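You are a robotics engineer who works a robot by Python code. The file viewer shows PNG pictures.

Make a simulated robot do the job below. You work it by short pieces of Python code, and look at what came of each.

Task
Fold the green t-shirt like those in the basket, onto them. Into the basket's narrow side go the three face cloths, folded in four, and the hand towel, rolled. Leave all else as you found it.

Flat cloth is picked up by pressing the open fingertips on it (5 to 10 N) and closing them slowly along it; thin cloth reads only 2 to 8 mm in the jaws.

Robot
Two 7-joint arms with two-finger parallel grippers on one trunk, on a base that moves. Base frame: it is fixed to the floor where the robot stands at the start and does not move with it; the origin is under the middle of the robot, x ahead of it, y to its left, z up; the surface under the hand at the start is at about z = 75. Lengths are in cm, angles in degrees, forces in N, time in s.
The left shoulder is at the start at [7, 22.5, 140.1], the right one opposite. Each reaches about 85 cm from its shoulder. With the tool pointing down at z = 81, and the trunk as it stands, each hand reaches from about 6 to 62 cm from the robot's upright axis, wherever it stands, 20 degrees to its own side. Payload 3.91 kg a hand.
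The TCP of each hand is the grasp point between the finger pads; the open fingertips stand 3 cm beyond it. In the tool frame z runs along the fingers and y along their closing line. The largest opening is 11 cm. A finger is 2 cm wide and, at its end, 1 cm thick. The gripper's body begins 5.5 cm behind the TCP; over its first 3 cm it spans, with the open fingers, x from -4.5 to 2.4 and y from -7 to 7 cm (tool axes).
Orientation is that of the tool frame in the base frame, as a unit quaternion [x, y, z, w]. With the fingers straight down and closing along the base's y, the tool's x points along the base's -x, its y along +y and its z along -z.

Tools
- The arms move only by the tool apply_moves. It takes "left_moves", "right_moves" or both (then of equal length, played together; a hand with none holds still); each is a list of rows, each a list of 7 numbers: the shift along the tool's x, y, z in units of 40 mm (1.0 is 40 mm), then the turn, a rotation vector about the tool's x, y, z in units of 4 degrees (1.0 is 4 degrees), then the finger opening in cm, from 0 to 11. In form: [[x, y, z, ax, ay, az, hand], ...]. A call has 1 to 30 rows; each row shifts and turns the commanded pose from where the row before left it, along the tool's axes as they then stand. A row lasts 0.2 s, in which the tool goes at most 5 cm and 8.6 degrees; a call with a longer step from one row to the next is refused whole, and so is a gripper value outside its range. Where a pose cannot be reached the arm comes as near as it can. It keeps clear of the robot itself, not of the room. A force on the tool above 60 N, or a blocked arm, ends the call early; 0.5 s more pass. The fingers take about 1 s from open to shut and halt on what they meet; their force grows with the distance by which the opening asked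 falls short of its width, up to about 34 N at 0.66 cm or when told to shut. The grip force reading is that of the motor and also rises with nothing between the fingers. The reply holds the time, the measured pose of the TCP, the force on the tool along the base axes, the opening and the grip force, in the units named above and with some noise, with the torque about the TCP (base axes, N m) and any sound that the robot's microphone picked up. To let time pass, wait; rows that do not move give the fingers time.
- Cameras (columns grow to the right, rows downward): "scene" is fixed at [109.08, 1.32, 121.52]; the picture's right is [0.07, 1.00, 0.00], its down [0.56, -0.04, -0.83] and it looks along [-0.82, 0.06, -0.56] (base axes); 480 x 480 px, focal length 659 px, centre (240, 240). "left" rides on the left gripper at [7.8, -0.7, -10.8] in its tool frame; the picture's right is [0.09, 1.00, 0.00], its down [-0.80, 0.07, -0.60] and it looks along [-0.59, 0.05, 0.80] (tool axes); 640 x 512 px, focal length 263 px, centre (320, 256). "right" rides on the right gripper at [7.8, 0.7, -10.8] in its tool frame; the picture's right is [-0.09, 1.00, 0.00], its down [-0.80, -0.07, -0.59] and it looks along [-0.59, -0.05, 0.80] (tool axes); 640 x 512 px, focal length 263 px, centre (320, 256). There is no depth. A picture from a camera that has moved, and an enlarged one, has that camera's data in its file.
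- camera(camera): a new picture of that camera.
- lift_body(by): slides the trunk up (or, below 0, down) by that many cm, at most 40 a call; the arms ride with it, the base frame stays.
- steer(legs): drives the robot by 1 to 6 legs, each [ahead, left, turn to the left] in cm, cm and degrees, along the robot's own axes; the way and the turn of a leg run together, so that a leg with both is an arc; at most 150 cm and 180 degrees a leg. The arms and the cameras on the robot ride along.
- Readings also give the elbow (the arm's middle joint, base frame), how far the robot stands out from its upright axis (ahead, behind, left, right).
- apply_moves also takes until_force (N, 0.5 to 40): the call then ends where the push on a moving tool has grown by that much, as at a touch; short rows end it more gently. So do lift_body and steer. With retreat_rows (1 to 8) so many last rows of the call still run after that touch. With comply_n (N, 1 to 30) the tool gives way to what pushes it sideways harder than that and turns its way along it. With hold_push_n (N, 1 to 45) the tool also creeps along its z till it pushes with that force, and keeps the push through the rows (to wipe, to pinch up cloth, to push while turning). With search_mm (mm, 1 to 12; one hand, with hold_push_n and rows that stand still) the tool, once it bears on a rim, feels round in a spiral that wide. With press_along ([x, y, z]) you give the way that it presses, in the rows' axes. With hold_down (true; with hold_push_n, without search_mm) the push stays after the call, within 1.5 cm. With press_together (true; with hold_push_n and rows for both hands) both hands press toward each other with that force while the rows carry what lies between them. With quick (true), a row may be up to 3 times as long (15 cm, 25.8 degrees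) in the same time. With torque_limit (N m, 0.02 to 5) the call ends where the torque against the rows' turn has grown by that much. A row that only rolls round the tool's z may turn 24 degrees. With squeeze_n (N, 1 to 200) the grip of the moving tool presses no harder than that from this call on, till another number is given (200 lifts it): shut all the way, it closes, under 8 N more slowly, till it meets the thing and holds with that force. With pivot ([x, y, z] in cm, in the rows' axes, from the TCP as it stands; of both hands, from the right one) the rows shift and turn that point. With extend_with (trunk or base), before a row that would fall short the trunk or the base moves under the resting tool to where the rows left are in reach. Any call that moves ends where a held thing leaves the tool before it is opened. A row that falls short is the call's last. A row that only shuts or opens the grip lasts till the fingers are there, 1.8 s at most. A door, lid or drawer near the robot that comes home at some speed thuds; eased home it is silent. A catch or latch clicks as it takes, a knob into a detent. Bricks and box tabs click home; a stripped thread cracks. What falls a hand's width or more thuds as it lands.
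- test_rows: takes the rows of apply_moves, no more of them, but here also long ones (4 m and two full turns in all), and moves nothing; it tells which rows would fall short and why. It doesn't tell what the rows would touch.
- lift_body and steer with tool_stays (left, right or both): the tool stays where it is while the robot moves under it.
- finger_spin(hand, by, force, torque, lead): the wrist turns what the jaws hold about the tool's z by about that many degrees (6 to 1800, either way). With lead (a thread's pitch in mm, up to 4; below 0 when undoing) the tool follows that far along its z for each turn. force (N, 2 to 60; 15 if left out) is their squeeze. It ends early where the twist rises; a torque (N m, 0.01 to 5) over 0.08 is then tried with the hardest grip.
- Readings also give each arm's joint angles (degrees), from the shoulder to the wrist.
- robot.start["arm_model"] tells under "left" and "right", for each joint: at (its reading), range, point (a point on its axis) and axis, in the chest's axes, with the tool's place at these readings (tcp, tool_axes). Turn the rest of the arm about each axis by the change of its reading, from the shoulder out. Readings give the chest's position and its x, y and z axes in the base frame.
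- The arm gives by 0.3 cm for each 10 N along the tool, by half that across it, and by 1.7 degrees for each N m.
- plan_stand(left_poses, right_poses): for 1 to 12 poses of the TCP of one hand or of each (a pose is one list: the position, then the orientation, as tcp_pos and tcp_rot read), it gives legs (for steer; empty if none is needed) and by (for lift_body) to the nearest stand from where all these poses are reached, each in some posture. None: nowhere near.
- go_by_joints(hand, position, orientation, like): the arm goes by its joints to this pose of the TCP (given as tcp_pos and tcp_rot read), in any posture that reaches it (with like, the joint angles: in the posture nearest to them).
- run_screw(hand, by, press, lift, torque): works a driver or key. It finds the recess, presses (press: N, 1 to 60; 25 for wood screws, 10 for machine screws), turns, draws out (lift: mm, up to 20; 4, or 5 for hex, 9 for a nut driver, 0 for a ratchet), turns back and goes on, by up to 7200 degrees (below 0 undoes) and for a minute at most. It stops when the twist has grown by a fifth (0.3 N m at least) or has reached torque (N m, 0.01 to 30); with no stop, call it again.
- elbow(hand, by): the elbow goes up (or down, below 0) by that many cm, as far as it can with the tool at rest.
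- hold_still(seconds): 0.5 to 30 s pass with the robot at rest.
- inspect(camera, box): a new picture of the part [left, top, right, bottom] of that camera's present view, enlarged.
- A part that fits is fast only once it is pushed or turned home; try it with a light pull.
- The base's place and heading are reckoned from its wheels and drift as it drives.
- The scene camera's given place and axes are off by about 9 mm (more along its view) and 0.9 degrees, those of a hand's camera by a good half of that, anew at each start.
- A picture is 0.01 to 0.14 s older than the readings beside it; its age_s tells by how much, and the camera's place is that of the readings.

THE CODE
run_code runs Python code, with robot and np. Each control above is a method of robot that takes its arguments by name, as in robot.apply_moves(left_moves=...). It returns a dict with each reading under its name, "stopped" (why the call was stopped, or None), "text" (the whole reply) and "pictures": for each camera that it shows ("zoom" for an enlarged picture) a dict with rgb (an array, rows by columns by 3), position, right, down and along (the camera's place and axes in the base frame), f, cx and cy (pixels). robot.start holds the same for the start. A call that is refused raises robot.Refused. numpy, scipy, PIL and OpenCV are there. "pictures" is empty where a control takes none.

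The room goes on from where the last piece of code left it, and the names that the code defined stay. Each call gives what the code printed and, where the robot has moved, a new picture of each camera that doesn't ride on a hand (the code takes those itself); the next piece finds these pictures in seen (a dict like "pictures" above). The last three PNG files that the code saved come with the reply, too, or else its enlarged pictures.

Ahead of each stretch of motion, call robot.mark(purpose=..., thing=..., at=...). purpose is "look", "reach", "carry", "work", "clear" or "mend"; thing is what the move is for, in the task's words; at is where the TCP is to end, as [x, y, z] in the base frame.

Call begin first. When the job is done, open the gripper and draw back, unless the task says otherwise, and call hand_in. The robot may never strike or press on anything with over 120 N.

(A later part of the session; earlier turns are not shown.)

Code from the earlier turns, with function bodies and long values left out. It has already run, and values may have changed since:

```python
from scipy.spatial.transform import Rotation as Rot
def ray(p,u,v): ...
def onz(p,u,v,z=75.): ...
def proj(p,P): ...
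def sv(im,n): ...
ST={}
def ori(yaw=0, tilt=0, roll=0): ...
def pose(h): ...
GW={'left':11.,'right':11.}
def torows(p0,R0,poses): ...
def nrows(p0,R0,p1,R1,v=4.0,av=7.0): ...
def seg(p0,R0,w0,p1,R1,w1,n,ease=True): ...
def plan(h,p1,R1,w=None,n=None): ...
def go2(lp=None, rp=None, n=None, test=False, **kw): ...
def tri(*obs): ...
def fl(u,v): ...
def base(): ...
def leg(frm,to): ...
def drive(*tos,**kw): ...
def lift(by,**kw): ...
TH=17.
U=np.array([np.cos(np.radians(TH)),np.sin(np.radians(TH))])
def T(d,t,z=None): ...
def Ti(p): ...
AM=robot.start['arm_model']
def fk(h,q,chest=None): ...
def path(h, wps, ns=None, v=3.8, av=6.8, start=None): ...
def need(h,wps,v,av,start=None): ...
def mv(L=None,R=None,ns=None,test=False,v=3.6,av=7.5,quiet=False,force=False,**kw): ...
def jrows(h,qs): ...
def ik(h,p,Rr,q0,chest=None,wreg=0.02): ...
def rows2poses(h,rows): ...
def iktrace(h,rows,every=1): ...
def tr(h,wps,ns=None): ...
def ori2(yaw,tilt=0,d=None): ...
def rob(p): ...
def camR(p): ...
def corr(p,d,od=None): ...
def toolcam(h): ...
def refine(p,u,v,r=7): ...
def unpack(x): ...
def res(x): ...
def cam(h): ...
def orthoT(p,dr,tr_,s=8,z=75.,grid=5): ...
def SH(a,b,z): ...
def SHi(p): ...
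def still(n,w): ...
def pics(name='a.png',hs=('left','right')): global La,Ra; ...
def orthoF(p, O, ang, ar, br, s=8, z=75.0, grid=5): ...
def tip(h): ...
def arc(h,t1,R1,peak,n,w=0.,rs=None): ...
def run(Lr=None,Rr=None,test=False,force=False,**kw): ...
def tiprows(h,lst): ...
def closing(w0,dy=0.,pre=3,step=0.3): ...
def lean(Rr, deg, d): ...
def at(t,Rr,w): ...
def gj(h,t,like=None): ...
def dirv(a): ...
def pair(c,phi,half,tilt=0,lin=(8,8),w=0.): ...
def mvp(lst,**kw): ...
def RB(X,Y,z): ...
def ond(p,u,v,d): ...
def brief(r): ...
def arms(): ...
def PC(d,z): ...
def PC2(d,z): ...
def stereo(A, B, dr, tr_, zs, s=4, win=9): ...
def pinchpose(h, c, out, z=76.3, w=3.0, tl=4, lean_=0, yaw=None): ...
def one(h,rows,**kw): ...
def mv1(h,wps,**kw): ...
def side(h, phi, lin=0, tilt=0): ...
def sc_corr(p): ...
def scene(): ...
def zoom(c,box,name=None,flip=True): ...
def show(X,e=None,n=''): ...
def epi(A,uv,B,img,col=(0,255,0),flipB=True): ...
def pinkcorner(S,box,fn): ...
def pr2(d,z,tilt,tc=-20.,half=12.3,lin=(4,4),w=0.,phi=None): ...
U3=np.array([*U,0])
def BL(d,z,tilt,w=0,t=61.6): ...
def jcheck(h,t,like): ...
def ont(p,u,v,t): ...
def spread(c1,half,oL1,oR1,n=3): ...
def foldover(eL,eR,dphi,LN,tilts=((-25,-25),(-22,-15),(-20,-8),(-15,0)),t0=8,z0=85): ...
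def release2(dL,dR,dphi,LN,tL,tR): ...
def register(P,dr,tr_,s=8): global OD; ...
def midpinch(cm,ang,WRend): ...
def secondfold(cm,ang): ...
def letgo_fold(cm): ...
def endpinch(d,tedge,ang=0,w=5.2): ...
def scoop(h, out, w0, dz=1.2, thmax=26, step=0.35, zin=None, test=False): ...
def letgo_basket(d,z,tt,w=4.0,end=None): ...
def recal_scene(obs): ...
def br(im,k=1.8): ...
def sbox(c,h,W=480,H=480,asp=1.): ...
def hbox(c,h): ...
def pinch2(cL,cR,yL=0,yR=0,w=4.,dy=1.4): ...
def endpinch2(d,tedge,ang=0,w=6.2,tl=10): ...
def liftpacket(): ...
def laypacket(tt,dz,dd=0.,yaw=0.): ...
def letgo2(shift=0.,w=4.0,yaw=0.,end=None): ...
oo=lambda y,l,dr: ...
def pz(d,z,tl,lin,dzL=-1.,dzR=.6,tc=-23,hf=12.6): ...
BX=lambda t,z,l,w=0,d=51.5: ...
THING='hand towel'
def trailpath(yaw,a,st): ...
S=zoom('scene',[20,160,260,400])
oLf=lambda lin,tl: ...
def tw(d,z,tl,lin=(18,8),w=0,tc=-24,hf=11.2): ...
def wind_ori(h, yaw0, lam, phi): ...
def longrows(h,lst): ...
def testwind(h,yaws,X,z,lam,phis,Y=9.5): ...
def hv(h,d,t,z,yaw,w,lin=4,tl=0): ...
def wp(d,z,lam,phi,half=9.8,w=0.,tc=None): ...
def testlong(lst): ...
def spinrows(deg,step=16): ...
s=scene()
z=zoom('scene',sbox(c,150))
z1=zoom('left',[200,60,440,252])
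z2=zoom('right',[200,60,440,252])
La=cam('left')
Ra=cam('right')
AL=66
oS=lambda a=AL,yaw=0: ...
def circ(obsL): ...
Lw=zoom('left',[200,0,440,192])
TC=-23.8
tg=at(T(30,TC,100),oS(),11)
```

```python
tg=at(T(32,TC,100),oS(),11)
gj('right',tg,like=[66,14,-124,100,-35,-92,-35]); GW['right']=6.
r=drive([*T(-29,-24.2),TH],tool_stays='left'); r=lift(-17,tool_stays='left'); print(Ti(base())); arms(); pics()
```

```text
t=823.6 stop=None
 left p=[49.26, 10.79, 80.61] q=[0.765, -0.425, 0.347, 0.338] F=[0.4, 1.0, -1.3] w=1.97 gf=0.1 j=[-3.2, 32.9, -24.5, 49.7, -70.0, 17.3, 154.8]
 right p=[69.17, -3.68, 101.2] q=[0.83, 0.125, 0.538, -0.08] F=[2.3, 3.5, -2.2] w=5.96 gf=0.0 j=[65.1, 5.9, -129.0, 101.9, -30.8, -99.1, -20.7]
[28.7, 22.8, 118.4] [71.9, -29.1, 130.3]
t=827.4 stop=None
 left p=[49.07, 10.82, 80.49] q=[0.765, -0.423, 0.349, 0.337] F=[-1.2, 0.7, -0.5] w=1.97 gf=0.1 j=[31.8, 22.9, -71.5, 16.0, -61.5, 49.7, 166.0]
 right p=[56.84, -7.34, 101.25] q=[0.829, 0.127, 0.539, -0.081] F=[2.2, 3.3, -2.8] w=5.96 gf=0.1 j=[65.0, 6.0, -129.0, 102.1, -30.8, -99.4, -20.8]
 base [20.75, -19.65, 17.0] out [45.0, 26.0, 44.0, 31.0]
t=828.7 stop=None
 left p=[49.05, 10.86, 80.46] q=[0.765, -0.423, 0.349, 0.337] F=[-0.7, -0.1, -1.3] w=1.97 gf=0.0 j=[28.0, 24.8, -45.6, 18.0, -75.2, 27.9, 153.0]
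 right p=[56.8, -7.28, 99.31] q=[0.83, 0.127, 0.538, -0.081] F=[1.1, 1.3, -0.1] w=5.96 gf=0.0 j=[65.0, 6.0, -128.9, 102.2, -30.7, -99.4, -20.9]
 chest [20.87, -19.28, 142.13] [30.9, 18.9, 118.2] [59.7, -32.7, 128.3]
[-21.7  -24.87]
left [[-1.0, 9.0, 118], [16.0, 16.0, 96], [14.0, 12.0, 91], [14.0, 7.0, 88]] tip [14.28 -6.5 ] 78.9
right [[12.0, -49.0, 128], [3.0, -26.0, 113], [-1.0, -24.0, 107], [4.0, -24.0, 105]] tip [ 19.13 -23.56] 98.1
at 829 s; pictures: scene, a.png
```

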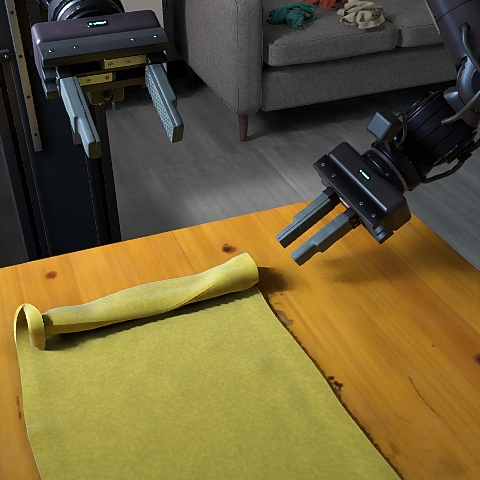

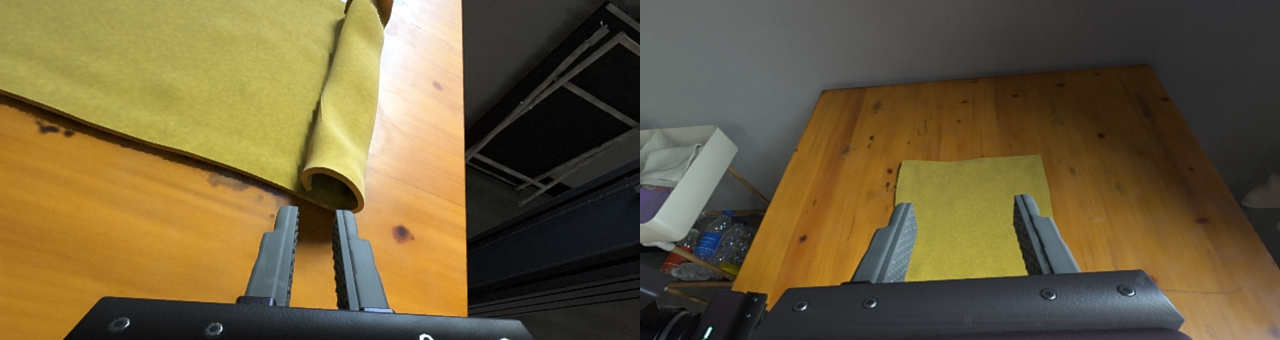

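```python
robot.mark(purpose='reach',thing=THING,at=list(T(12,TC,84)))
mv1('left',[at(T(24,-4,97),wind_ori('left',-180,62,268),6)])
r=drive([*T(-29,-24.5),TH]); r=lift(-15.5); print(Ti(base())); arms(); pics()
s=scene(); c=proj(s,T(14,TC,79))[0]; z=zoom('scene',sbox(c,150)); sv(br(z['rgb'],1.5),'z.png')
```

```text
t=830.8 stop=None
 left p=[57.59, 15.96, 98.53] q=[0.681, -0.523, 0.417, 0.299] F=[-1.3, 0.2, -0.8] w=6.01 gf=0.0 j=[31.1, 46.4, -42.6, 61.0, -76.4, 31.4, 169.8]
 right p=[56.83, -7.29, 99.28] q=[0.83, 0.127, 0.538, -0.081] F=[2.4, 1.7, -0.1] w=5.96 gf=0.0 j=[65.0, 5.9, -129.0, 102.2, -30.7, -99.4, -20.8]
t=832.4 stop=None
 left p=[50.26, 14.11, 98.63] q=[0.681, -0.523, 0.418, 0.298] F=[-1.3, 1.4, -1.3] w=6.01 gf=0.0 j=[31.1, 46.4, -42.6, 60.9, -76.4, 31.4, 169.8]
 right p=[49.57, -9.19, 99.38] q=[0.828, 0.127, 0.539, -0.082] F=[0.8, 2.7, -0.7] w=5.96 gf=0.0 j=[65.1, 6.0, -129.0, 102.2, -30.7, -99.3, -20.8]
 base [13.33, -21.92, 17.4] out [51.0, 26.0, 51.0, 31.0]
t=834.8 stop=None
 left p=[50.46, 14.21, 83.11] q=[0.681, -0.522, 0.418, 0.298] F=[-1.6, 2.0, -0.5] w=6.01 gf=0.0 j=[31.0, 46.6, -42.4, 61.1, -76.6, 31.4, 169.8]
 right p=[49.81, -9.16, 83.93] q=[0.829, 0.127, 0.538, -0.082] F=[2.6, 5.2, -1.6] w=5.96 gf=0.0 j=[65.2, 6.2, -128.8, 102.5, -30.4, -99.5, -21.3]
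 chest [13.86, -21.13, 126.59] [19.2, 25.7, 108.9] [52.8, -34.6, 112.9]
[-29.43 -24.86]
left [[-10.0, 19.0, 109], [17.0, 19.0, 99], [16.0, 16.0, 92], [16.0, 11.0, 90]] tip [16.61 -3.81] 81.7
right [[5.0, -48.0, 113], [-5.0, -26.0, 98], [-8.0, -23.0, 92], [-3.0, -23.0, 90]] tip [ 11.9 -23.3] 82.7
at 835 s; pictures: scene, a.png, z.png
```

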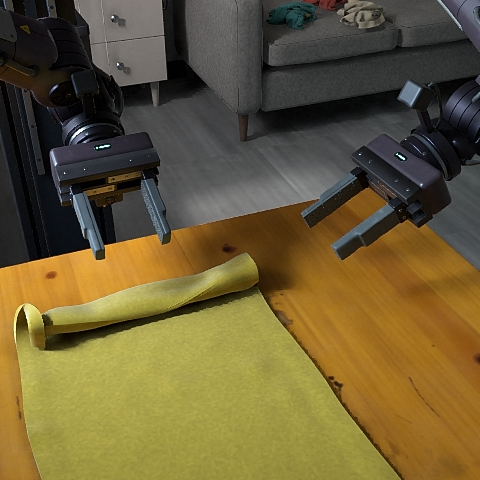

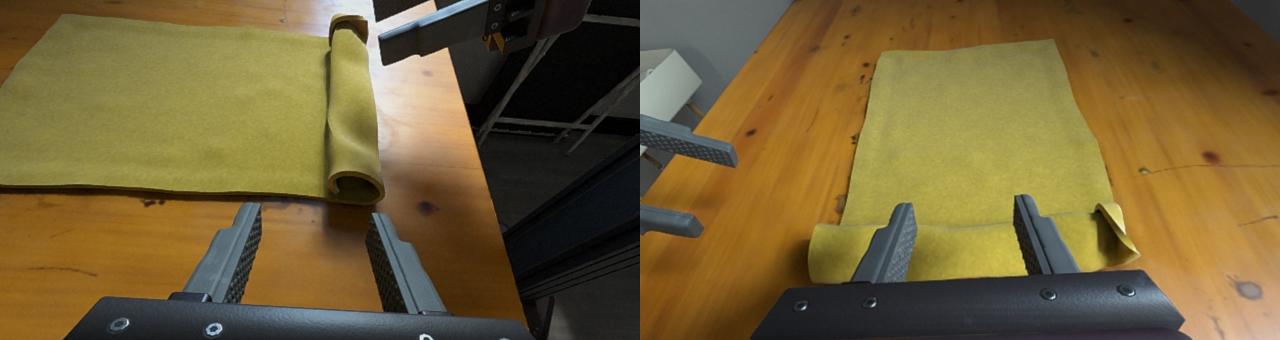

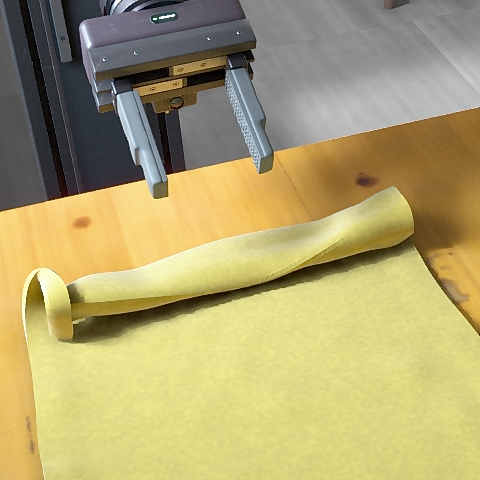

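```python
def views():
    global La,Ra
    La=cam('left'); Ra=cam('right')
    im=orthoT(La,(6,62),(-44,-4),s=11,z=75.3,grid=4); im2=orthoT(Ra,(6,62),(-44,-4),s=11,z=75.3,grid=4); sv(br(np.hstack([im,im2]),1.2),'o.png')
views()
Lz=zoom('left',[230,5,480,205]); sv(br(Lz['rgb'],1.3),'l.png')
for t in(-17,-23,-30):
    print(t,[ (zz,proj(Lz,T(13.5,t,zz))[0].round(0)) for zz in(75.3,78)])
p,Rr=pose('right'); print(fl(0,0),[proj(Lz,tip('right')+Rr.apply([x,y,0]))[0].round(0) for x in(-1,1) for y in(-3.5,3.5)])
```

```text
-17 [(75.3, array([302., 362.])), (78, array([313., 302.]))]
-23 [(75.3, array([298., 261.])), (78, array([308., 197.]))]
-30 [(75.3, array([295., 164.])), (78, array([304.,  98.]))]
(639, 511) [array([393., 143.]), array([376.,  31.]), array([383.,  74.]), array([366., -37.])]
at 835 s; pictures: o.png, l.png
```

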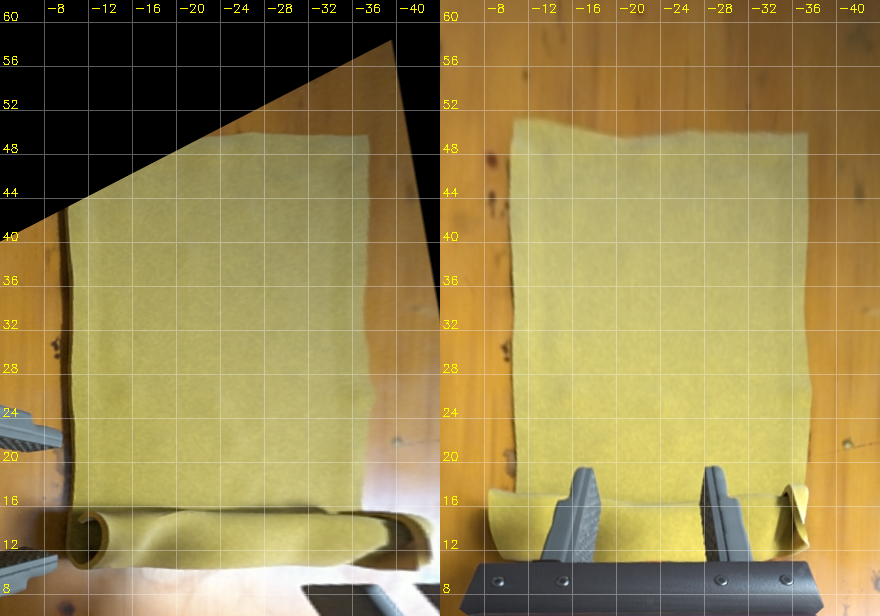

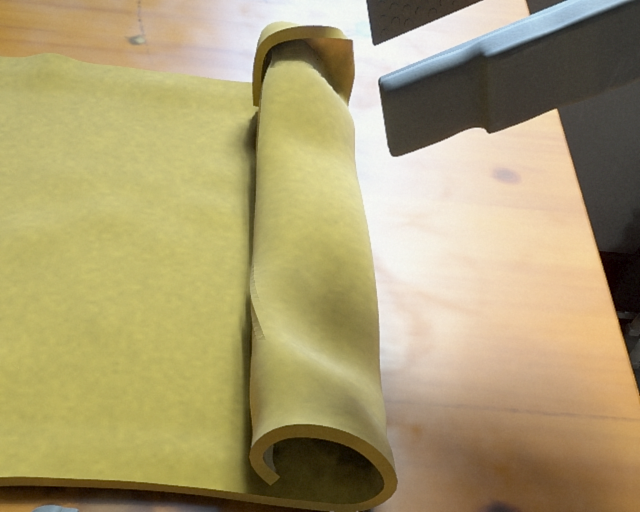

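```python
def stroke(c,h,crush=.6,pre=3.6,run_=None,yaw=0,tc=None,al=66,back=None,L=None,test=False,zmin=75.8):
    # c: roll centre d, h: roll top z.  P = lower edge of the fingertips
    tc=TC if tc is None else tc
    o=oS(al,yaw); xo=o.apply([1,0,0]); sl=np.cos(np.radians(al))/(1+np.sin(np.radians(al)))
    z0=h-crush; s1=min((z0-zmin)/sl,run_ or 99); d0=c-1.0
    P=lambda d,z:at(T(d,tc+(d-c)*np.tan(np.radians(yaw)),z)+xo,o,11)
    W=[P(d0-.6,z0+2),P(d0,z0),P(d0+pre,z0),P(d0+pre+s1,z0-s1*sl),P(d0+pre+s1+.2,z0-s1*sl+1.2),P(d0+pre+s1-.3,h+2.5)]
    ns=[max(2,need('right',W[:1],3.6,7.5)[0]),2,3,int(np.ceil(s1/1.3)),1,2]
    print('travel',round(pre+s1,1),'expect c',round(c+(pre+s1)/1.95,1))
    robot.mark(purpose='work',thing=THING,at=[float(x) for x in W[3][0]])
    WL=None
    if L is not None:
        pL,RL=pose('left'); cs=np.cumsum(ns)/sum(ns); WL=[(pL+U3*L*k,RL,GW['left']) for k in cs]
    return mv(WL,W,ns=ns,test=test)
def after():
    global Lz,S
    views(); s=scene(); 
    Lz=zoom('left',[190,5,480,237]); sv(br(Lz['rgb'],1.3),'l.png')
if stroke(13.1,78.0,test=True): stroke(13.1,78.0); arms(); after()
```

```text
travel 11.1 expect c 18.8
[2, 2, 3, 6, 1, 2] every row is in reach
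travel 11.1 expect c 18.8
t=838.6 stop=None
 left p=[50.49, 14.2, 83.03] q=[0.681, -0.522, 0.418, 0.298] F=[-1.7, 2.4, -1.0] w=6.01 gf=0.1 j=[30.9, 46.6, -42.4, 61.1, -76.5, 31.4, 169.8]
 right p=[60.87, -6.22, 82.56] q=[0.83, 0.124, 0.539, -0.081] F=[2.1, 2.5, -3.5] w=11.0 gf=0.0 j=[74.7, 1.9, -133.8, 88.4, -29.7, -80.1, -16.5]
left [[-10.0, 19.0, 109], [17.0, 19.0, 99], [16.0, 16.0, 92], [16.0, 11.0, 90]] tip [16.64 -3.83] 81.6
right [[7.0, -46.0, 117], [5.0, -26.0, 97], [3.0, -24.0, 90], [8.0, -24.0, 88]] tip [ 23.33 -23.74] 81.3
at 839 s; pictures: scene, o.png, l.png
```

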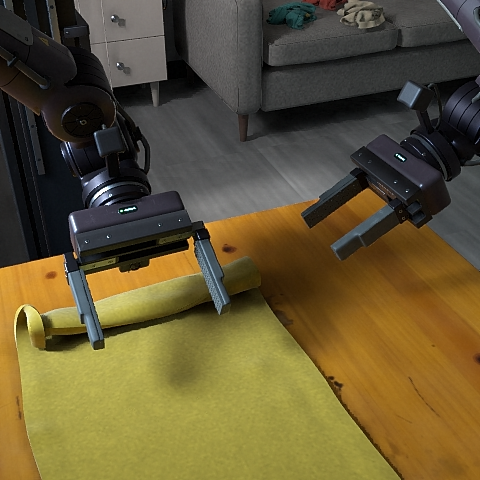

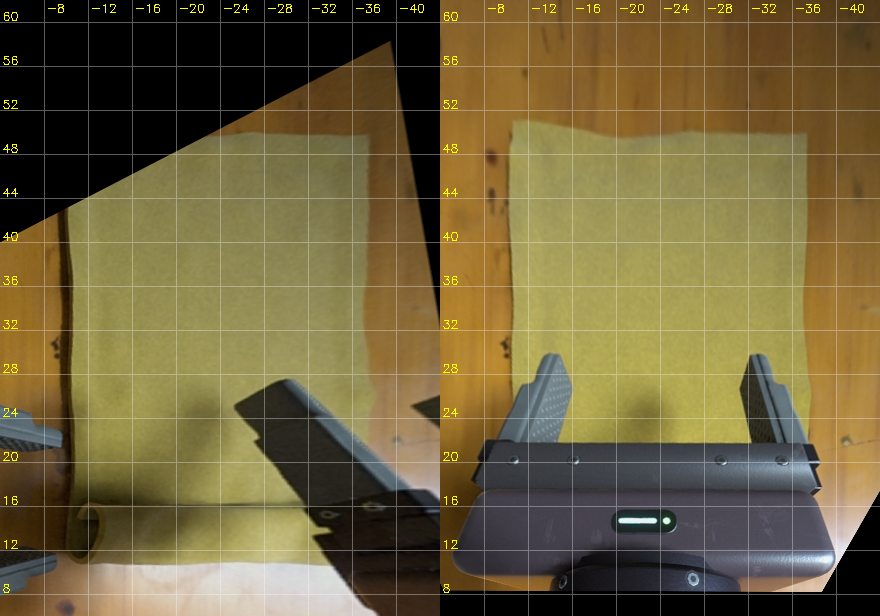

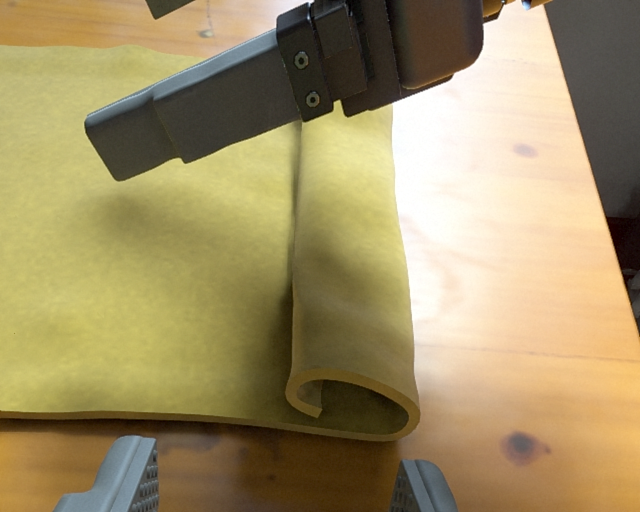

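```python
o=oS(); xo=o.apply([1,0,0]); P=lambda d,z:at(T(d,TC,z)+xo,o,11)
robot.mark(purpose='work',thing=THING,at=list(T(16,TC,78.5)))
mv1('right',[P(12.5,79.5),P(12.0,76.6)],ns=[4,2])
Z0=zoom('left',[250,20,450,180]); s0=zoom('scene',[0,200,300,400])
mv1('right',[P(16.5,76.5)],ns=[5])
Z1=zoom('left',[250,20,450,180]); s1=zoom('scene',[0,200,300,400]); sv(br(np.hstack([Z0['rgb'],Z1['rgb']]),1.3),'l.png'); sv(br(np.hstack([s0['rgb'],s1['rgb']]),1.4),'z.png')
```

```text
t=840.3 stop=None
 left p=[50.52, 14.12, 83.05] q=[0.681, -0.522, 0.418, 0.298] F=[-0.9, 2.0, -2.9] w=6.01 gf=0.1 j=[31.0, 46.5, -42.4, 61.1, -76.5, 31.3, 169.9]
 right p=[50.4, -9.55, 78.74] q=[0.829, 0.123, 0.539, -0.081] F=[2.4, 3.8, -2.6] w=11.0 gf=0.1 j=[62.9, 0.4, -135.9, 92.2, -29.8, -95.1, -14.1]
t=841.8 stop=None
 left p=[50.52, 14.12, 83.04] q=[0.681, -0.522, 0.418, 0.298] F=[-0.9, 2.0, -3.0] w=6.01 gf=0.1 j=[30.9, 46.5, -42.3, 61.2, -76.5, 31.3, 169.9]
 right p=[54.76, -8.17, 78.62] q=[0.83, 0.124, 0.539, -0.081] F=[0.7, 4.6, 0.2] w=11.0 gf=0.0 j=[66.8, -0.8, -137.0, 87.9, -29.4, -87.8, -13.4]
at 842 s; pictures: scene, l.png, z.png
```

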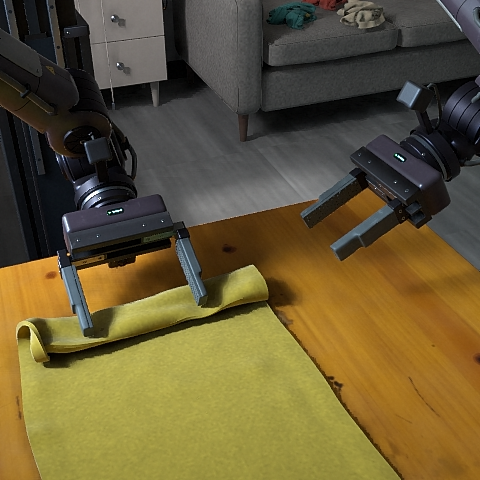

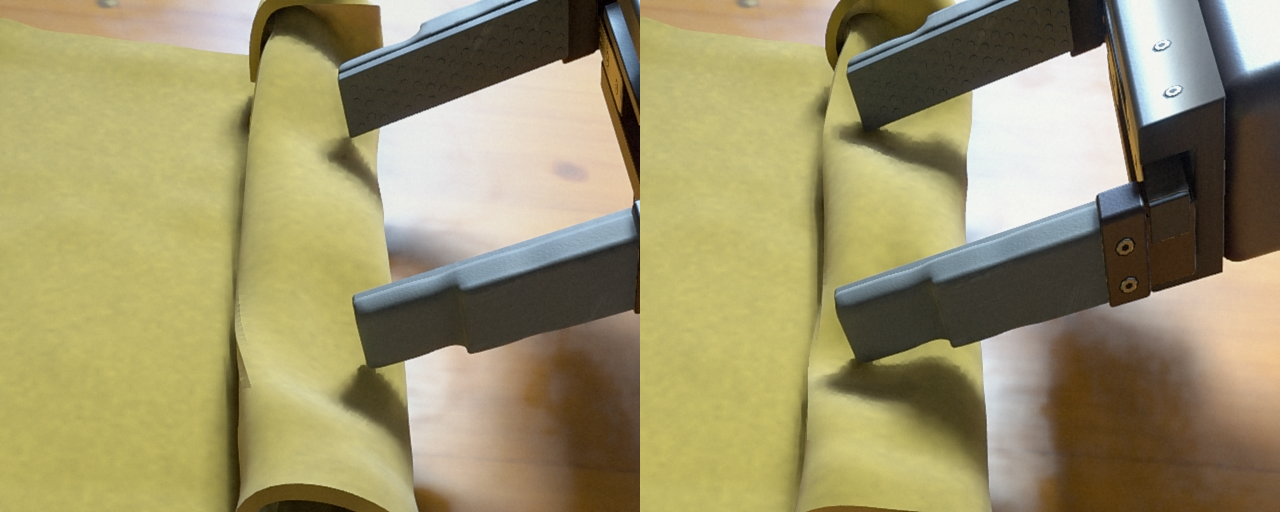

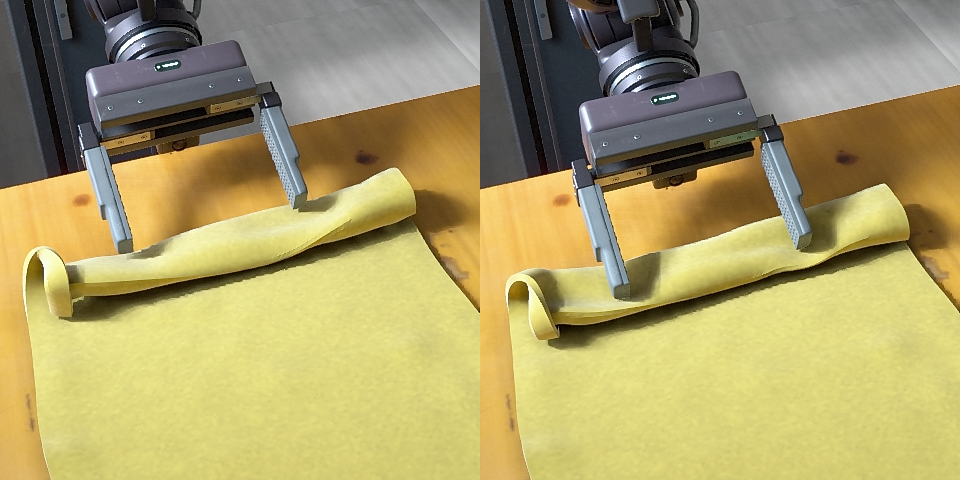

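```python
mv1('right',[P(18.5,76.05),P(21,75.8)],ns=[2,3])
Z0=zoom('left',[200,20,450,220]); s0=zoom('scene',[0,200,300,400])
mv1('right',[P(21,77.5),P(17,80.5),P(14,80.5)],ns=[2,2,2])
Z1=zoom('left',[200,20,450,220]); s1=zoom('scene',[0,200,300,400]); sv(br(np.hstack([Z0['rgb'],Z1['rgb']]),1.3),'l.png'); sv(br(np.hstack([s0['rgb'],s1['rgb']]),1.4),'z.png'); views()
```

```text
t=843.3 stop=None
 left p=[50.51, 14.11, 83.05] q=[0.681, -0.522, 0.418, 0.298] F=[-0.9, 2.1, -3.1] w=6.01 gf=0.0 j=[31.0, 46.5, -42.4, 61.1, -76.5, 31.3, 169.9]
 right p=[58.99, -6.86, 77.97] q=[0.829, 0.124, 0.54, -0.078] F=[-0.3, 2.9, 2.9] w=11.0 gf=0.1 j=[69.2, -3.1, -139.5, 81.3, -27.7, -80.2, -13.1]
t=845.0 stop=None
 left p=[50.51, 14.1, 83.06] q=[0.681, -0.522, 0.418, 0.298] F=[-0.9, 2.0, -3.2] w=6.01 gf=0.1 j=[31.0, 46.5, -42.4, 61.1, -76.5, 31.3, 169.8]
 right p=[52.44, -8.89, 82.63] q=[0.83, 0.124, 0.537, -0.08] F=[3.5, 3.4, -1.2] w=11.0 gf=0.0 j=[66.8, 5.1, -130.0, 98.2, -33.6, -94.7, -16.5]
at 845 s; pictures: scene, l.png, z.png, o.png
```

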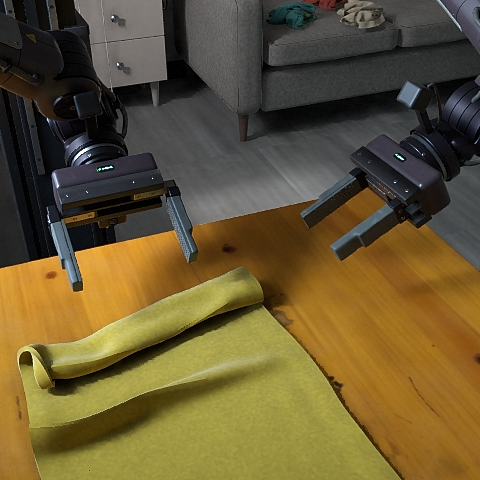

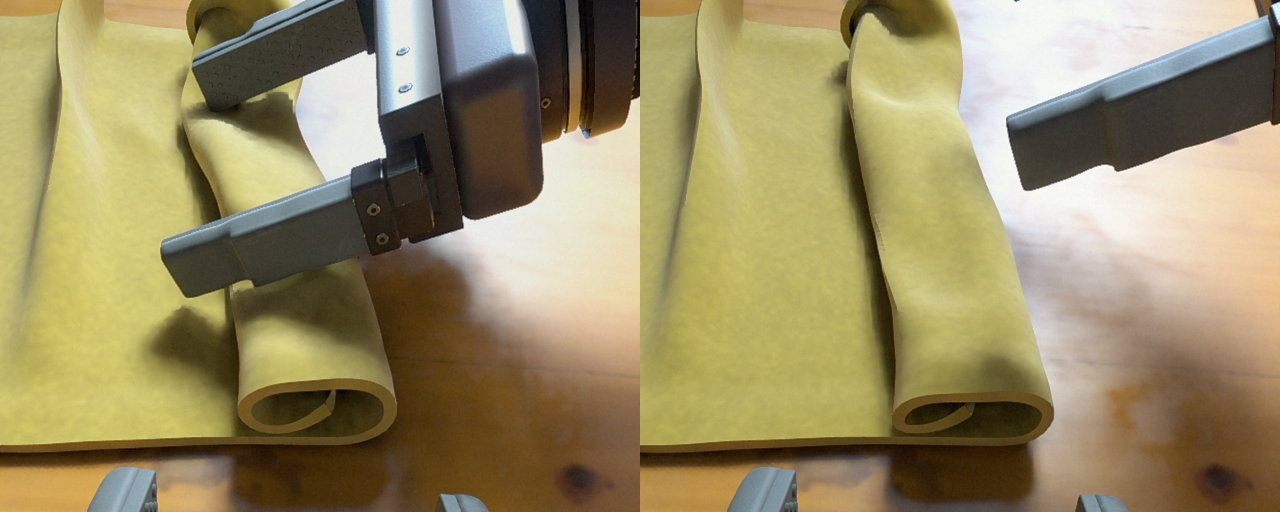

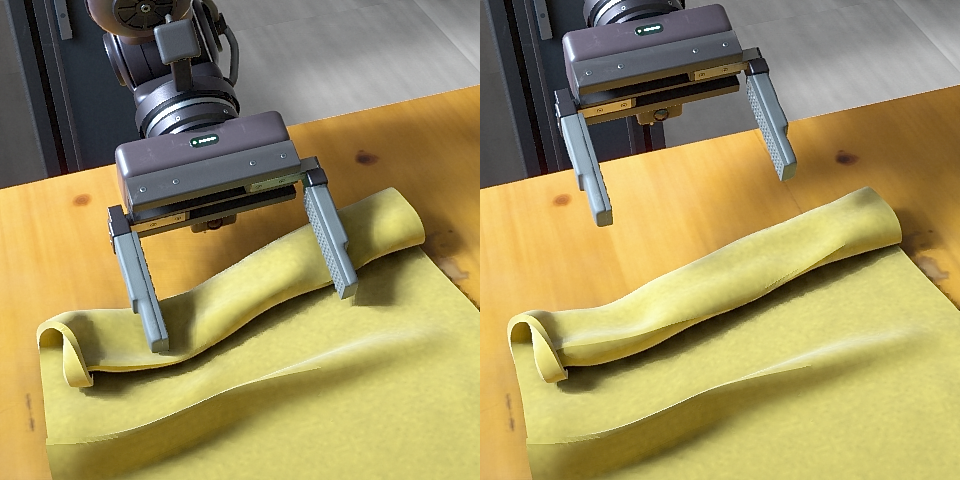

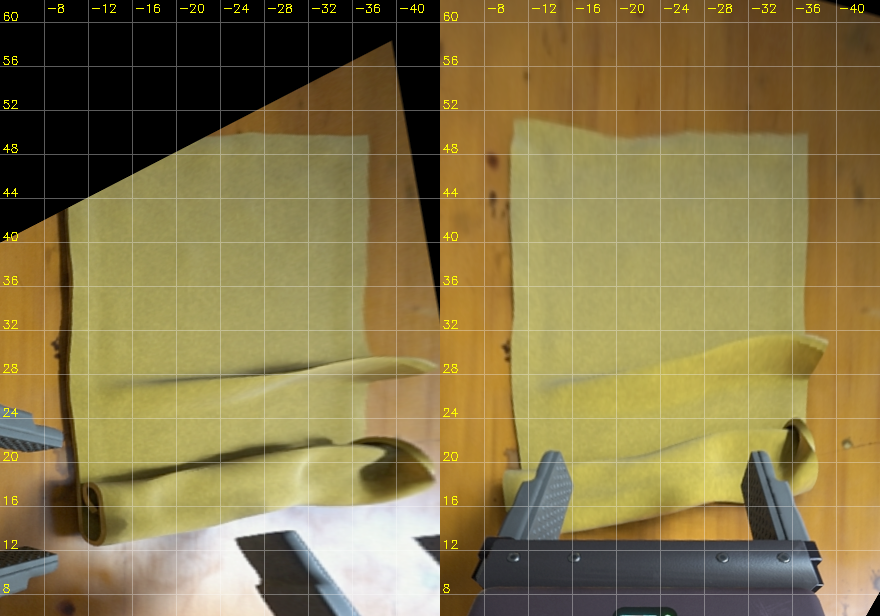

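```python
def wp(d,z,lam,phi,half=9.8,w=0.,tc=None,dL=0,dR=0,yaw=0):
    tc=TC if tc is None else tc; Y=Rot.from_euler('z',yaw,degrees=True)
    return at(T(d+dL,tc+half,z),Y*wind_ori('left',-180,lam,phi),w),at(T(d+dR,tc-half,z),Y*wind_ori('right',180,lam,phi),w)
def chain(h,i,pre,dm,d0,phi0=-90,phi1=295):
    lst=pre+[wp(d0,76.5,65,phi0,8.5)[i],wp(d0+1,83,78,phi0,8.5)[i],wp(dm,89,88,phi0+10,8.5)[i]]+[wp(dm,89,88,p,8.5)[i] for p in np.linspace(phi0+55,phi1,8)]+[wp(dm-4,83,76,phi1,8.5)[i],wp(dm-7,78,60,phi1-5,8.5)[i]]
    rows=torows(*pose(h),lst); print(h,len(pre),robot.test_rows(**{h+'_moves':rows})['text'][:260])
preL=[wp(16,90,62,268,18)[0]]+[wp(16,90,62,p,18)[0] for p in(180,90,0,-90)]
preR=[at(T(16,-32,88),oS(45,35),8),wp(18,84,62,-90,15)[1]]
for dm,d0 in((20,16),(15,16)):
    chain('left',0,preL,dm,d0); chain('right',1,preR,dm,d0+3)
```

```text
left 5 left hand would fall short: row 1, 2, 16, 17, 18 (row 1: joint 5, 7 at its end (1 is at the shoulder); short by 4.9 cm and 0.0 degrees; another posture of the arm reaches the last pose; with extend_with the robot looks for a place from which the rows are in re
right 2 right hand would fall short: row 1, 2, 3, 4, 5, 6, 7, 8, 13, 14, 15 (row 1: joint 3 at its end (1 is at the shoulder); short by 7.3 cm and 24.0 degrees; another posture of the arm reaches the last pose; with extend_with the robot looks for a place from which t
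left 5 left hand would fall short: row 1, 2, 16, 17, 18 (row 1: joint 5, 7 at its end (1 is at the shoulder); short by 4.9 cm and 0.0 degrees; another posture of the arm reaches the last pose; with extend_with the robot looks for a place from which the rows are in re
right 2 right hand would fall short: row 1, 2, 3, 4, 5, 6, 7, 8, 13, 14, 15 (row 1: joint 3 at its end (1 is at the shoulder); short by 7.3 cm and 24.0 degrees; another posture of the arm reaches the last pose; with extend_with the robot looks for a place from which t
at 845 s; pictures: scene
```

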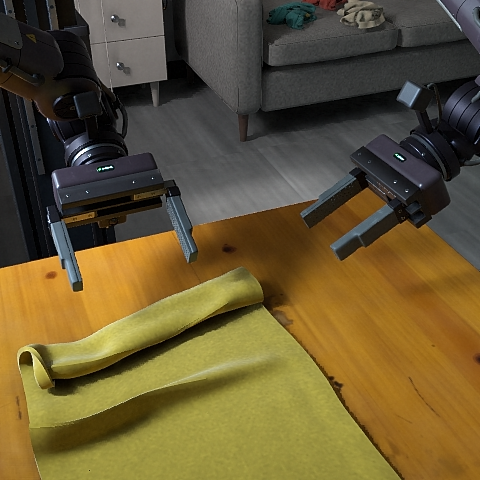

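```python
import inspect
print(AM['left']['range'], AM['right']['range'])
print(ST.keys())
La=cam('left');Ra=cam('right');S=cam('scene')
sv(np.hstack([br(La['rgb'],1.2),br(Ra['rgb'],1.2)]),'a.png'); sv(S['rgb'],'s.png')
```

```text
[[-66.0, 170.0], [-23.0, 147.0], [-147.0, 147.0], [2.0, 144.0], [-84.0, 84.0], [-115.0, 115.0], [-172.0, 172.0]] [[-66.0, 170.0], [-23.0, 147.0], [-147.0, 147.0], [2.0, 144.0], [-84.0, 84.0], [-115.0, 115.0], [-172.0, 172.0]]
dict_keys(['clock', 'left_tcp_pos', 'left_tcp_rot', 'left_contact_force', 'left_wrist_torque', 'left_gripper_width', 'left_gripper_force', 'left_joint angles', 'left_elbow', 'right_tcp_pos', 'right_tcp_rot', 'right_contact_force', 'right_wrist_torque', 'right_gripper_width', 'right_gripper_force', 'right_joint angles', 'right_elbow', 'trunk travel left (down, up)', 'robot x, y, heading', 'stands out', 'chest position', 'chest axes', 'arm_model', "left joints allow a turn about the tool's z of", "right joints allow a turn about the tool's z of", 'left_mean force', 'right_mean force', 'right hand out of reach, approached as far as the arm can', 'the left forearm leant on something, up to 18 N', 'stops so far', 'stopped in row 4 (left hand)', 'left hand out of reach, approached as far as the arm can', 'cut short'])
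at 845 s; pictures: a.png, s.png
```

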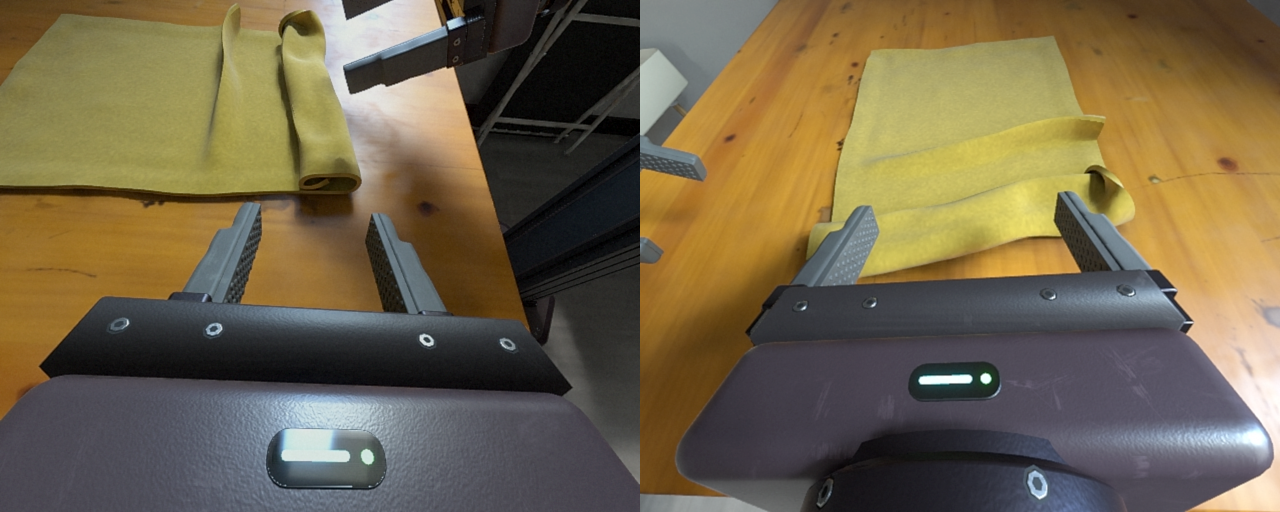

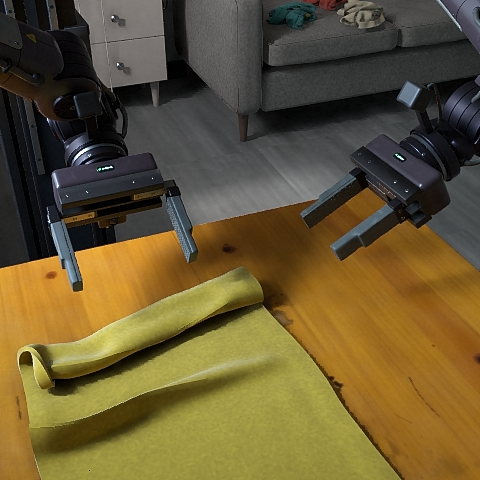

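```python
cp0=np.array(ST['chest position']); cR0=Rot.from_matrix(np.array(ST['chest axes']).T); print(cp0,Ti(cp0),ST['trunk travel left (down, up)'])
def chest_at(bd,cz):
    b=Ti(base()[:2]); return (cp0+U3*(bd-b[0])+[0,0,cz-cp0[2]],cR0)
def follow(h,poses,q0,chest):
    q=np.array(q0,float); out=[]
    for p in poses:
        q,e,ea=ik(h,p[0],p[1],q,chest); out.append((q.copy(),e,ea))
    return out
for bd,cz in [(-29.4,126.6),(-29.4,135),(-20,126.6),(-20,135),(-20,144),(-12,135),(-12,144)]:
    ch=chest_at(bd,cz)
    ps=[wp(15,76.5,65,-90,9)[0],wp(17,89,88,-80,9)[0]]+[wp(17,89,88,p,9)[0] for p in range(-40,301,20)]+[wp(12,78,60,290,9)[0]]
    o=follow('left',ps,[19,40,-76,53,0,60,-160],ch)
    print(bd,cz)
    for k in (0,1,-5,-4,-3,-2,-1): print('   ',k,o[k][0].round(0),round(o[k][1],2),round(o[k][2],1))
```

```text
[ 13.87 -21.14 126.6 ] [-28.72 -24.27] [-76.2, 17.8]
-29.4 126.6
    0 [  44.   46.  -88.   71.  -27.   44. -157.] 0.03 0.1
    1 [  39.   49.  -73.   74.  -28.   62. -143.] 0.01 0.0
    -5 [ 27.  32. -31.  57. -84.  41. 137.] 0.02 0.0
    -4 [ 27.  32. -31.  57. -84.  41. 157.] 0.02 0.0
    -3 [ 33.  32. -40.  50. -84.  48. 172.] 1.0 2.0
    -2 [  57.   15. -115.   19.  -84.  113.  172.] 3.3 6.2
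    -1 [ 49.  10. -78.   2. -84.  55. 165.] 6.06 8.0
-29.4 135
    0 [  42.   31.  -96.   46.  -18.   54. -157.] 0.03 0.1
    1 [  41.   37.  -83.   53.  -23.   72. -148.] 0.01 0.0
    -5 [ 49.  13. -97.  11. -80.  95. 117.] 0.06 0.1
    -4 [ 49.  13. -98.  10. -80.  97. 137.] 0.06 0.1
    -3 [ 49.  12. -99.  10. -80.  98. 157.] 0.06 0.1
    -2 [  49.   10. -107.    7.  -84.  105.  172.] 0.49 0.6
    -1 [ 42.  11. -54.   2. -79.  33. 159.] 1.81 3.2
-20 126.6
    0 [  33.   57.  -83.   88.  -23.   36. -160.] 0.05 0.1
    1 [  27.   61.  -71.   93.  -19.   57. -143.] 0.02 0.1
    -5 [  2.  35. -13.  82. -82.  34. 142.] 0.02 0.0
    -4 [  2.  34. -12.  81. -84.  33. 162.] 0.02 0.0
    -3 [  8.  36. -21.  73. -84.  40. 172.] 1.94 4.3
    -2 [ 35.  36. -68.  49. -84.  73. 172.] 5.32 11.1
    -1 [-11.  19.   3.  79. -84.  -6. 172.] 3.91 7.8
-20 135
    0 [  32.   44.  -90.   67.  -18.   43. -163.] 0.03 0.1
    1 [  29.   50.  -79.   74.  -20.   63. -151.] 0.01 0.0
    -5 [ 15.  32. -31.  55. -84.  41. 123.] 0.02 0.0
    -4 [ 15.  32. -31.  55. -84.  41. 143.] 0.02 0.0
    -3 [ 15.  32. -31.  55. -84.  41. 163.] 0.02 0.0
    -2 [ 28.  30. -56.  40. -84.  61. 172.] 1.91 3.7
    -1 [ -3.  21.  -6.  65. -80.  -5. 172.] 0.31 0.6
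-20 144
    0 [  29.   22.  -98.   30.   -8.   59. -160.] 0.11 0.1
    1 [  29.   32.  -88.   44.  -14.   76. -153.] 0.03 0.0
    -5 [ 35.  11. -96.   7. -63.  95. 121.] 0.07 0.1
    -4 [ 35.  11. -96.   7. -63.  96. 141.] 0.07 0.1
    -3 [ 35.  11. -97.   7. -63.  96. 161.] 0.07 0.1
    -2 [ 36.  11. -97.   6. -72.  96. 172.] 0.88 1.1
    -1 [ 29.  10. -59.   2. -68.  41. 156.] 0.73 1.3
-12 135
    0 [  23.   51.  -89.   79.  -13.   38. -167.] 0.05 0.1
    1 [  20.   57.  -79.   86.  -14.   59. -153.] 0.02 0.0
    -5 [ -5.  33. -18.  71. -84.  35. 124.] 0.02 0.0
    -4 [ -5.  33. -18.  71. -84.  35. 144.] 0.02 0.0
    -3 [ -5.  33. -18.  71. -84.  35. 164.] 0.02 0.0
    -2 [  5.  35. -34.  59. -84.  47. 172.] 2.25 4.7
    -1 [-19.  23.  -4.  79. -76.  -2. 172.] 0.16 0.4
-12 144
    0 [  22.   33.  -94.   48.   -7.   51. -167.] 0.01 0.0
    1 [  21.   42.  -86.   60.  -12.   69. -158.] 0.02 0.0
    -5 [ 24.  23. -67.  26. -84.  68.  99.] 0.04 0.1
    -4 [ 24.  23. -67.  26. -84.  68. 119.] 0.04 0.1
    -3 [ 24.  23. -67.  26. -84.  68. 139.] 0.04 0.1
    -2 [ 24.  23. -67.  26. -84.  68. 159.] 0.04 0.1
    -1 [  1.  31. -42.  54. -55.  24. 172.] 0.15 0.3
at 845 s; pictures: none, as the robot has not moved
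```

```python
robot.mark(purpose='reach',thing='hand towel',at=[float(x) for x in T(15.5,-6,84)])
lift(17.4)
drive([*T(-11.5,-24.4),TH])
arms()
pl,pr=wp(17,84,65,-90,17.5,7.,dL=-1.5,dR=2)
ql=jcheck('left',pl,[22,33,-94,48,-7,51,-165]); qr=jcheck('right',pr,[22,33,-94,48,-7,51,-165])
```

```text
t=847.6 stop=None
 left p=[50.54, 14.17, 100.39] q=[0.681, -0.522, 0.418, 0.298] F=[-0.3, 0.1, -3.1] w=6.01 gf=0.1 j=[31.0, 46.5, -42.7, 61.0, -76.3, 31.5, 169.8]
 right p=[52.47, -8.78, 99.88] q=[0.83, 0.124, 0.537, -0.08] F=[2.1, 4.5, -3.4] w=11.0 gf=0.0 j=[67.2, 4.8, -131.2, 98.1, -29.8, -94.4, -19.0]
 chest [13.95, -21.06, 144.05] [19.3, 25.7, 126.3] [53.1, -33.9, 131.2]
t=850.1 stop=None
 left p=[67.99, 19.57, 100.42] q=[0.68, -0.523, 0.417, 0.299] F=[0.6, 3.8, -0.8] w=6.01 gf=0.0 j=[30.9, 46.7, -42.6, 61.3, -76.3, 31.5, 169.9]
 right p=[69.81, -3.44, 99.98] q=[0.831, 0.122, 0.537, -0.079] F=[1.7, 3.4, -0.4] w=11.0 gf=0.1 j=[67.2, 5.0, -131.1, 98.4, -29.9, -94.7, -19.1]
 base [30.54, -16.24, 16.9] out [52.0, 26.0, 51.0, 30.0]
left [[9.0, 19.0, 126], [35.0, 19.0, 116], [35.0, 16.0, 110], [35.0, 11.0, 107]] tip [34.93 -3.81] 99.0
right [[23.0, -48.0, 131], [16.0, -26.0, 114], [12.0, -24.0, 108], [17.0, -24.0, 106]] tip [ 32.69 -23.71] 98.7
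[  25.42   53.96  -95.02   69.9    -9.55   50.39 -166.75] 0.046500778309434256 0.053856266607711124
[np.float64(35.0), np.float64(-4.0), np.float64(99.0)] [np.float64(9.0), np.float64(19.0), np.float64(126.0)] [np.float64(35.0), np.float64(16.0), np.float64(110.0)]
[np.float64(33.0), np.float64(-5.0), np.float64(95.0)] [np.float64(8.0), np.float64(20.0), np.float64(126.0)] [np.float64(33.0), np.float64(15.0), np.float64(106.0)]
[np.float64(31.0), np.float64(-5.0), np.float64(92.0)] [np.float64(7.0), np.float64(20.0), np.float64(126.0)] [np.float64(31.0), np.float64(14.0), np.float64(103.0)]
[np.float64(28.0), np.float64(-6.0), np.float64(89.0)] [np.float64(7.0), np.float64(20.0), np.float64(126.0)] [np.float64(28.0), np.float64(13.0), np.float64(100.0)]
[np.float64(25.0), np.float64(-6.0), np.float64(86.0)] [np.float64(6.0), np.float64(21.0), np.float64(126.0)] [np.float64(24.0), np.float64(13.0), np.float64(97.0)]
[np.float64(20.0), np.float64(-6.0), np.float64(85.0)] [np.float64(5.0), np.float64(21.0), np.float64(126.0)] [np.float64(20.0), np.float64(13.0), np.float64(95.0)]
[np.float64(16.0), np.float64(-6.0), np.float64(84.0)] [np.float64(4.0), np.float64(21.0), np.float64(127.0)] [np.float64(16.0), np.float64(14.0), np.float64(93.0)]
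[  28.91   50.39  -94.98   65.48  -11.97   51.82 -165.34] 0.039682228139685784 0.04398728667022439
[np.float64(32.0), np.float64(-24.0), np.float64(99.0)] [np.float64(23.0), np.float64(-48.0), np.float64(131.0)] [np.float64(12.0), np.float64(-24.0), np.float64(108.0)]
[np.float64(30.0), np.float64(-26.0), np.float64(89.0)] [np.float64(21.0), np.float64(-52.0), np.float64(129.0)] [np.float64(16.0), np.float64(-25.0), np.float64(106.0)]
[np.float64(26.0), np.float64(-27.0), np.float64(82.0)] [np.float64(19.0), np.float64(-55.0), np.float64(127.0)] [np.float64(18.0), np.float64(-29.0), np.float64(103.0)]
[np.float64(23.0), np.float64(-28.0), np.float64(79.0)] [np.float64(16.0), np.float64(-59.0), np.float64(125.0)] [np.float64(21.0), np.float64(-35.0), np.float64(99.0)]
[np.float64(21.0), np.float64(-30.0), np.float64(78.0)] [np.float64(13.0), np.float64(-62.0), np.float64(125.0)] [np.float64(21.0), np.float64(-42.0), np.float64(96.0)]
[np.float64(20.0), np.float64(-34.0), np.float64(80.0)] [np.float64(9.0), np.float64(-66.0), np.float64(125.0)] [np.float64(21.0), np.float64(-51.0), np.float64(94.0)]
[np.float64(19.0), np.float64(-41.0), np.float64(84.0)] [np.float64(6.0), np.float64(-68.0), np.float64(126.0)] [np.float64(19.0), np.float64(-61.0), np.float64(93.0)]
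at 850 s; pictures: scene
```

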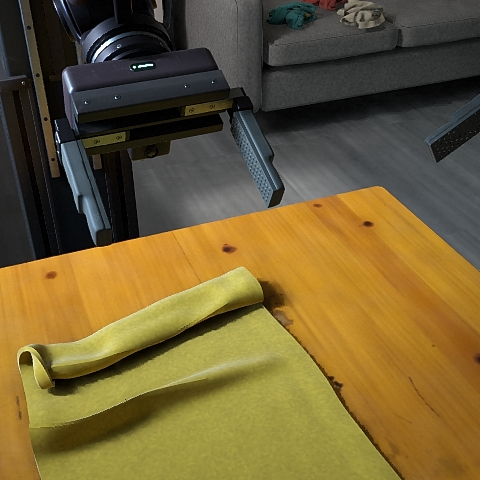

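```python
pl=at(T(15.5,-5.5,84),wind_ori('left',-180,65,-90),6); pr=at(T(19,-43,90),wind_ori('right',180,65,-90),11)
qr=jcheck('right',pr,[22,33,-94,48,-7,51,-165])
robot.mark(purpose='reach',thing='hand towel',at=[float(x) for x in pl[0]])
gj('left',pl,ql)
robot.mark(purpose='reach',thing='hand towel',at=[float(x) for x in pr[0]])
gj('right',pr,qr)
La=cam('left');Ra=cam('right')
sv(np.hstack([br(La['rgb'],1.2),br(Ra['rgb'],1.2)]),'a.png')
im=orthoT(La,(6,40),(-44,-4),s=14,z=76,grid=2); im2=orthoT(Ra,(6,40),(-44,-4),s=14,z=76,grid=2); sv(br(np.hstack([im,im2]),1.2),'o.png')
```

```text
[  31.68   62.03  -93.06   80.33  -15.95   48.69 -165.  ] 0.06017386605453272 0.07248288083524006
[np.float64(32.0), np.float64(-24.0), np.float64(99.0)] [np.float64(23.0), np.float64(-48.0), np.float64(131.0)] [np.float64(12.0), np.float64(-24.0), np.float64(108.0)]
[np.float64(30.0), np.float64(-26.0), np.float64(90.0)] [np.float64(21.0), np.float64(-53.0), np.float64(129.0)] [np.float64(15.0), np.float64(-26.0), np.float64(106.0)]
[np.float64(26.0), np.float64(-28.0), np.float64(84.0)] [np.float64(19.0), np.float64(-57.0), np.float64(127.0)] [np.float64(18.0), np.float64(-30.0), np.float64(104.0)]
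[np.float64(22.0), np.float64(-30.0), np.float64(81.0)] [np.float64(15.0), np.float64(-62.0), np.float64(127.0)] [np.float64(20.0), np.float64(-37.0), np.float64(102.0)]
[np.float64(20.0), np.float64(-32.0), np.float64(81.0)] [np.float64(12.0), np.float64(-66.0), np.float64(127.0)] [np.float64(21.0), np.float64(-44.0), np.float64(100.0)]
[np.float64(19.0), np.float64(-36.0), np.float64(85.0)] [np.float64(8.0), np.float64(-69.0), np.float64(128.0)] [np.float64(20.0), np.float64(-53.0), np.float64(99.0)]
[np.float64(19.0), np.float64(-43.0), np.float64(90.0)] [np.float64(4.0), np.float64(-72.0), np.float64(131.0)] [np.float64(19.0), np.float64(-63.0), np.float64(99.0)]
t=857.0 stop=None
 left p=[49.89, 12.31, 85.29] q=[0.678, -0.502, 0.432, 0.32] F=[0.4, 1.3, -0.3] w=6.01 gf=0.0 j=[26.5, 54.7, -97.2, 70.1, -7.5, 51.2, -165.5]
 right p=[69.76, -3.45, 100.01] q=[0.831, 0.123, 0.537, -0.079] F=[1.9, 3.6, -0.5] w=11.0 gf=0.1 j=[67.3, 5.0, -131.0, 98.4, -29.9, -94.5, -19.2]
[32.0, 32.4, 127.0] [70.4, -28.6, 131.2]
t=861.5 stop=None
 left p=[49.84, 12.22, 85.29] q=[0.679, -0.502, 0.431, 0.32] F=[-1.5, 1.6, -1.3] w=6.01 gf=0.0 j=[26.4, 54.6, -97.2, 69.7, -7.4, 51.3, -165.4]
 right p=[65.74, -27.67, 91.28] q=[0.503, 0.677, 0.319, -0.431] F=[4.9, -1.6, -0.5] w=11.0 gf=0.1 j=[32.2, 62.5, -94.1, 81.4, -14.8, 47.9, -164.1]
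[32.0, 32.3, 127.0] [59.4, -57.6, 130.8]
at 862 s; pictures: scene, a.png, o.png
```

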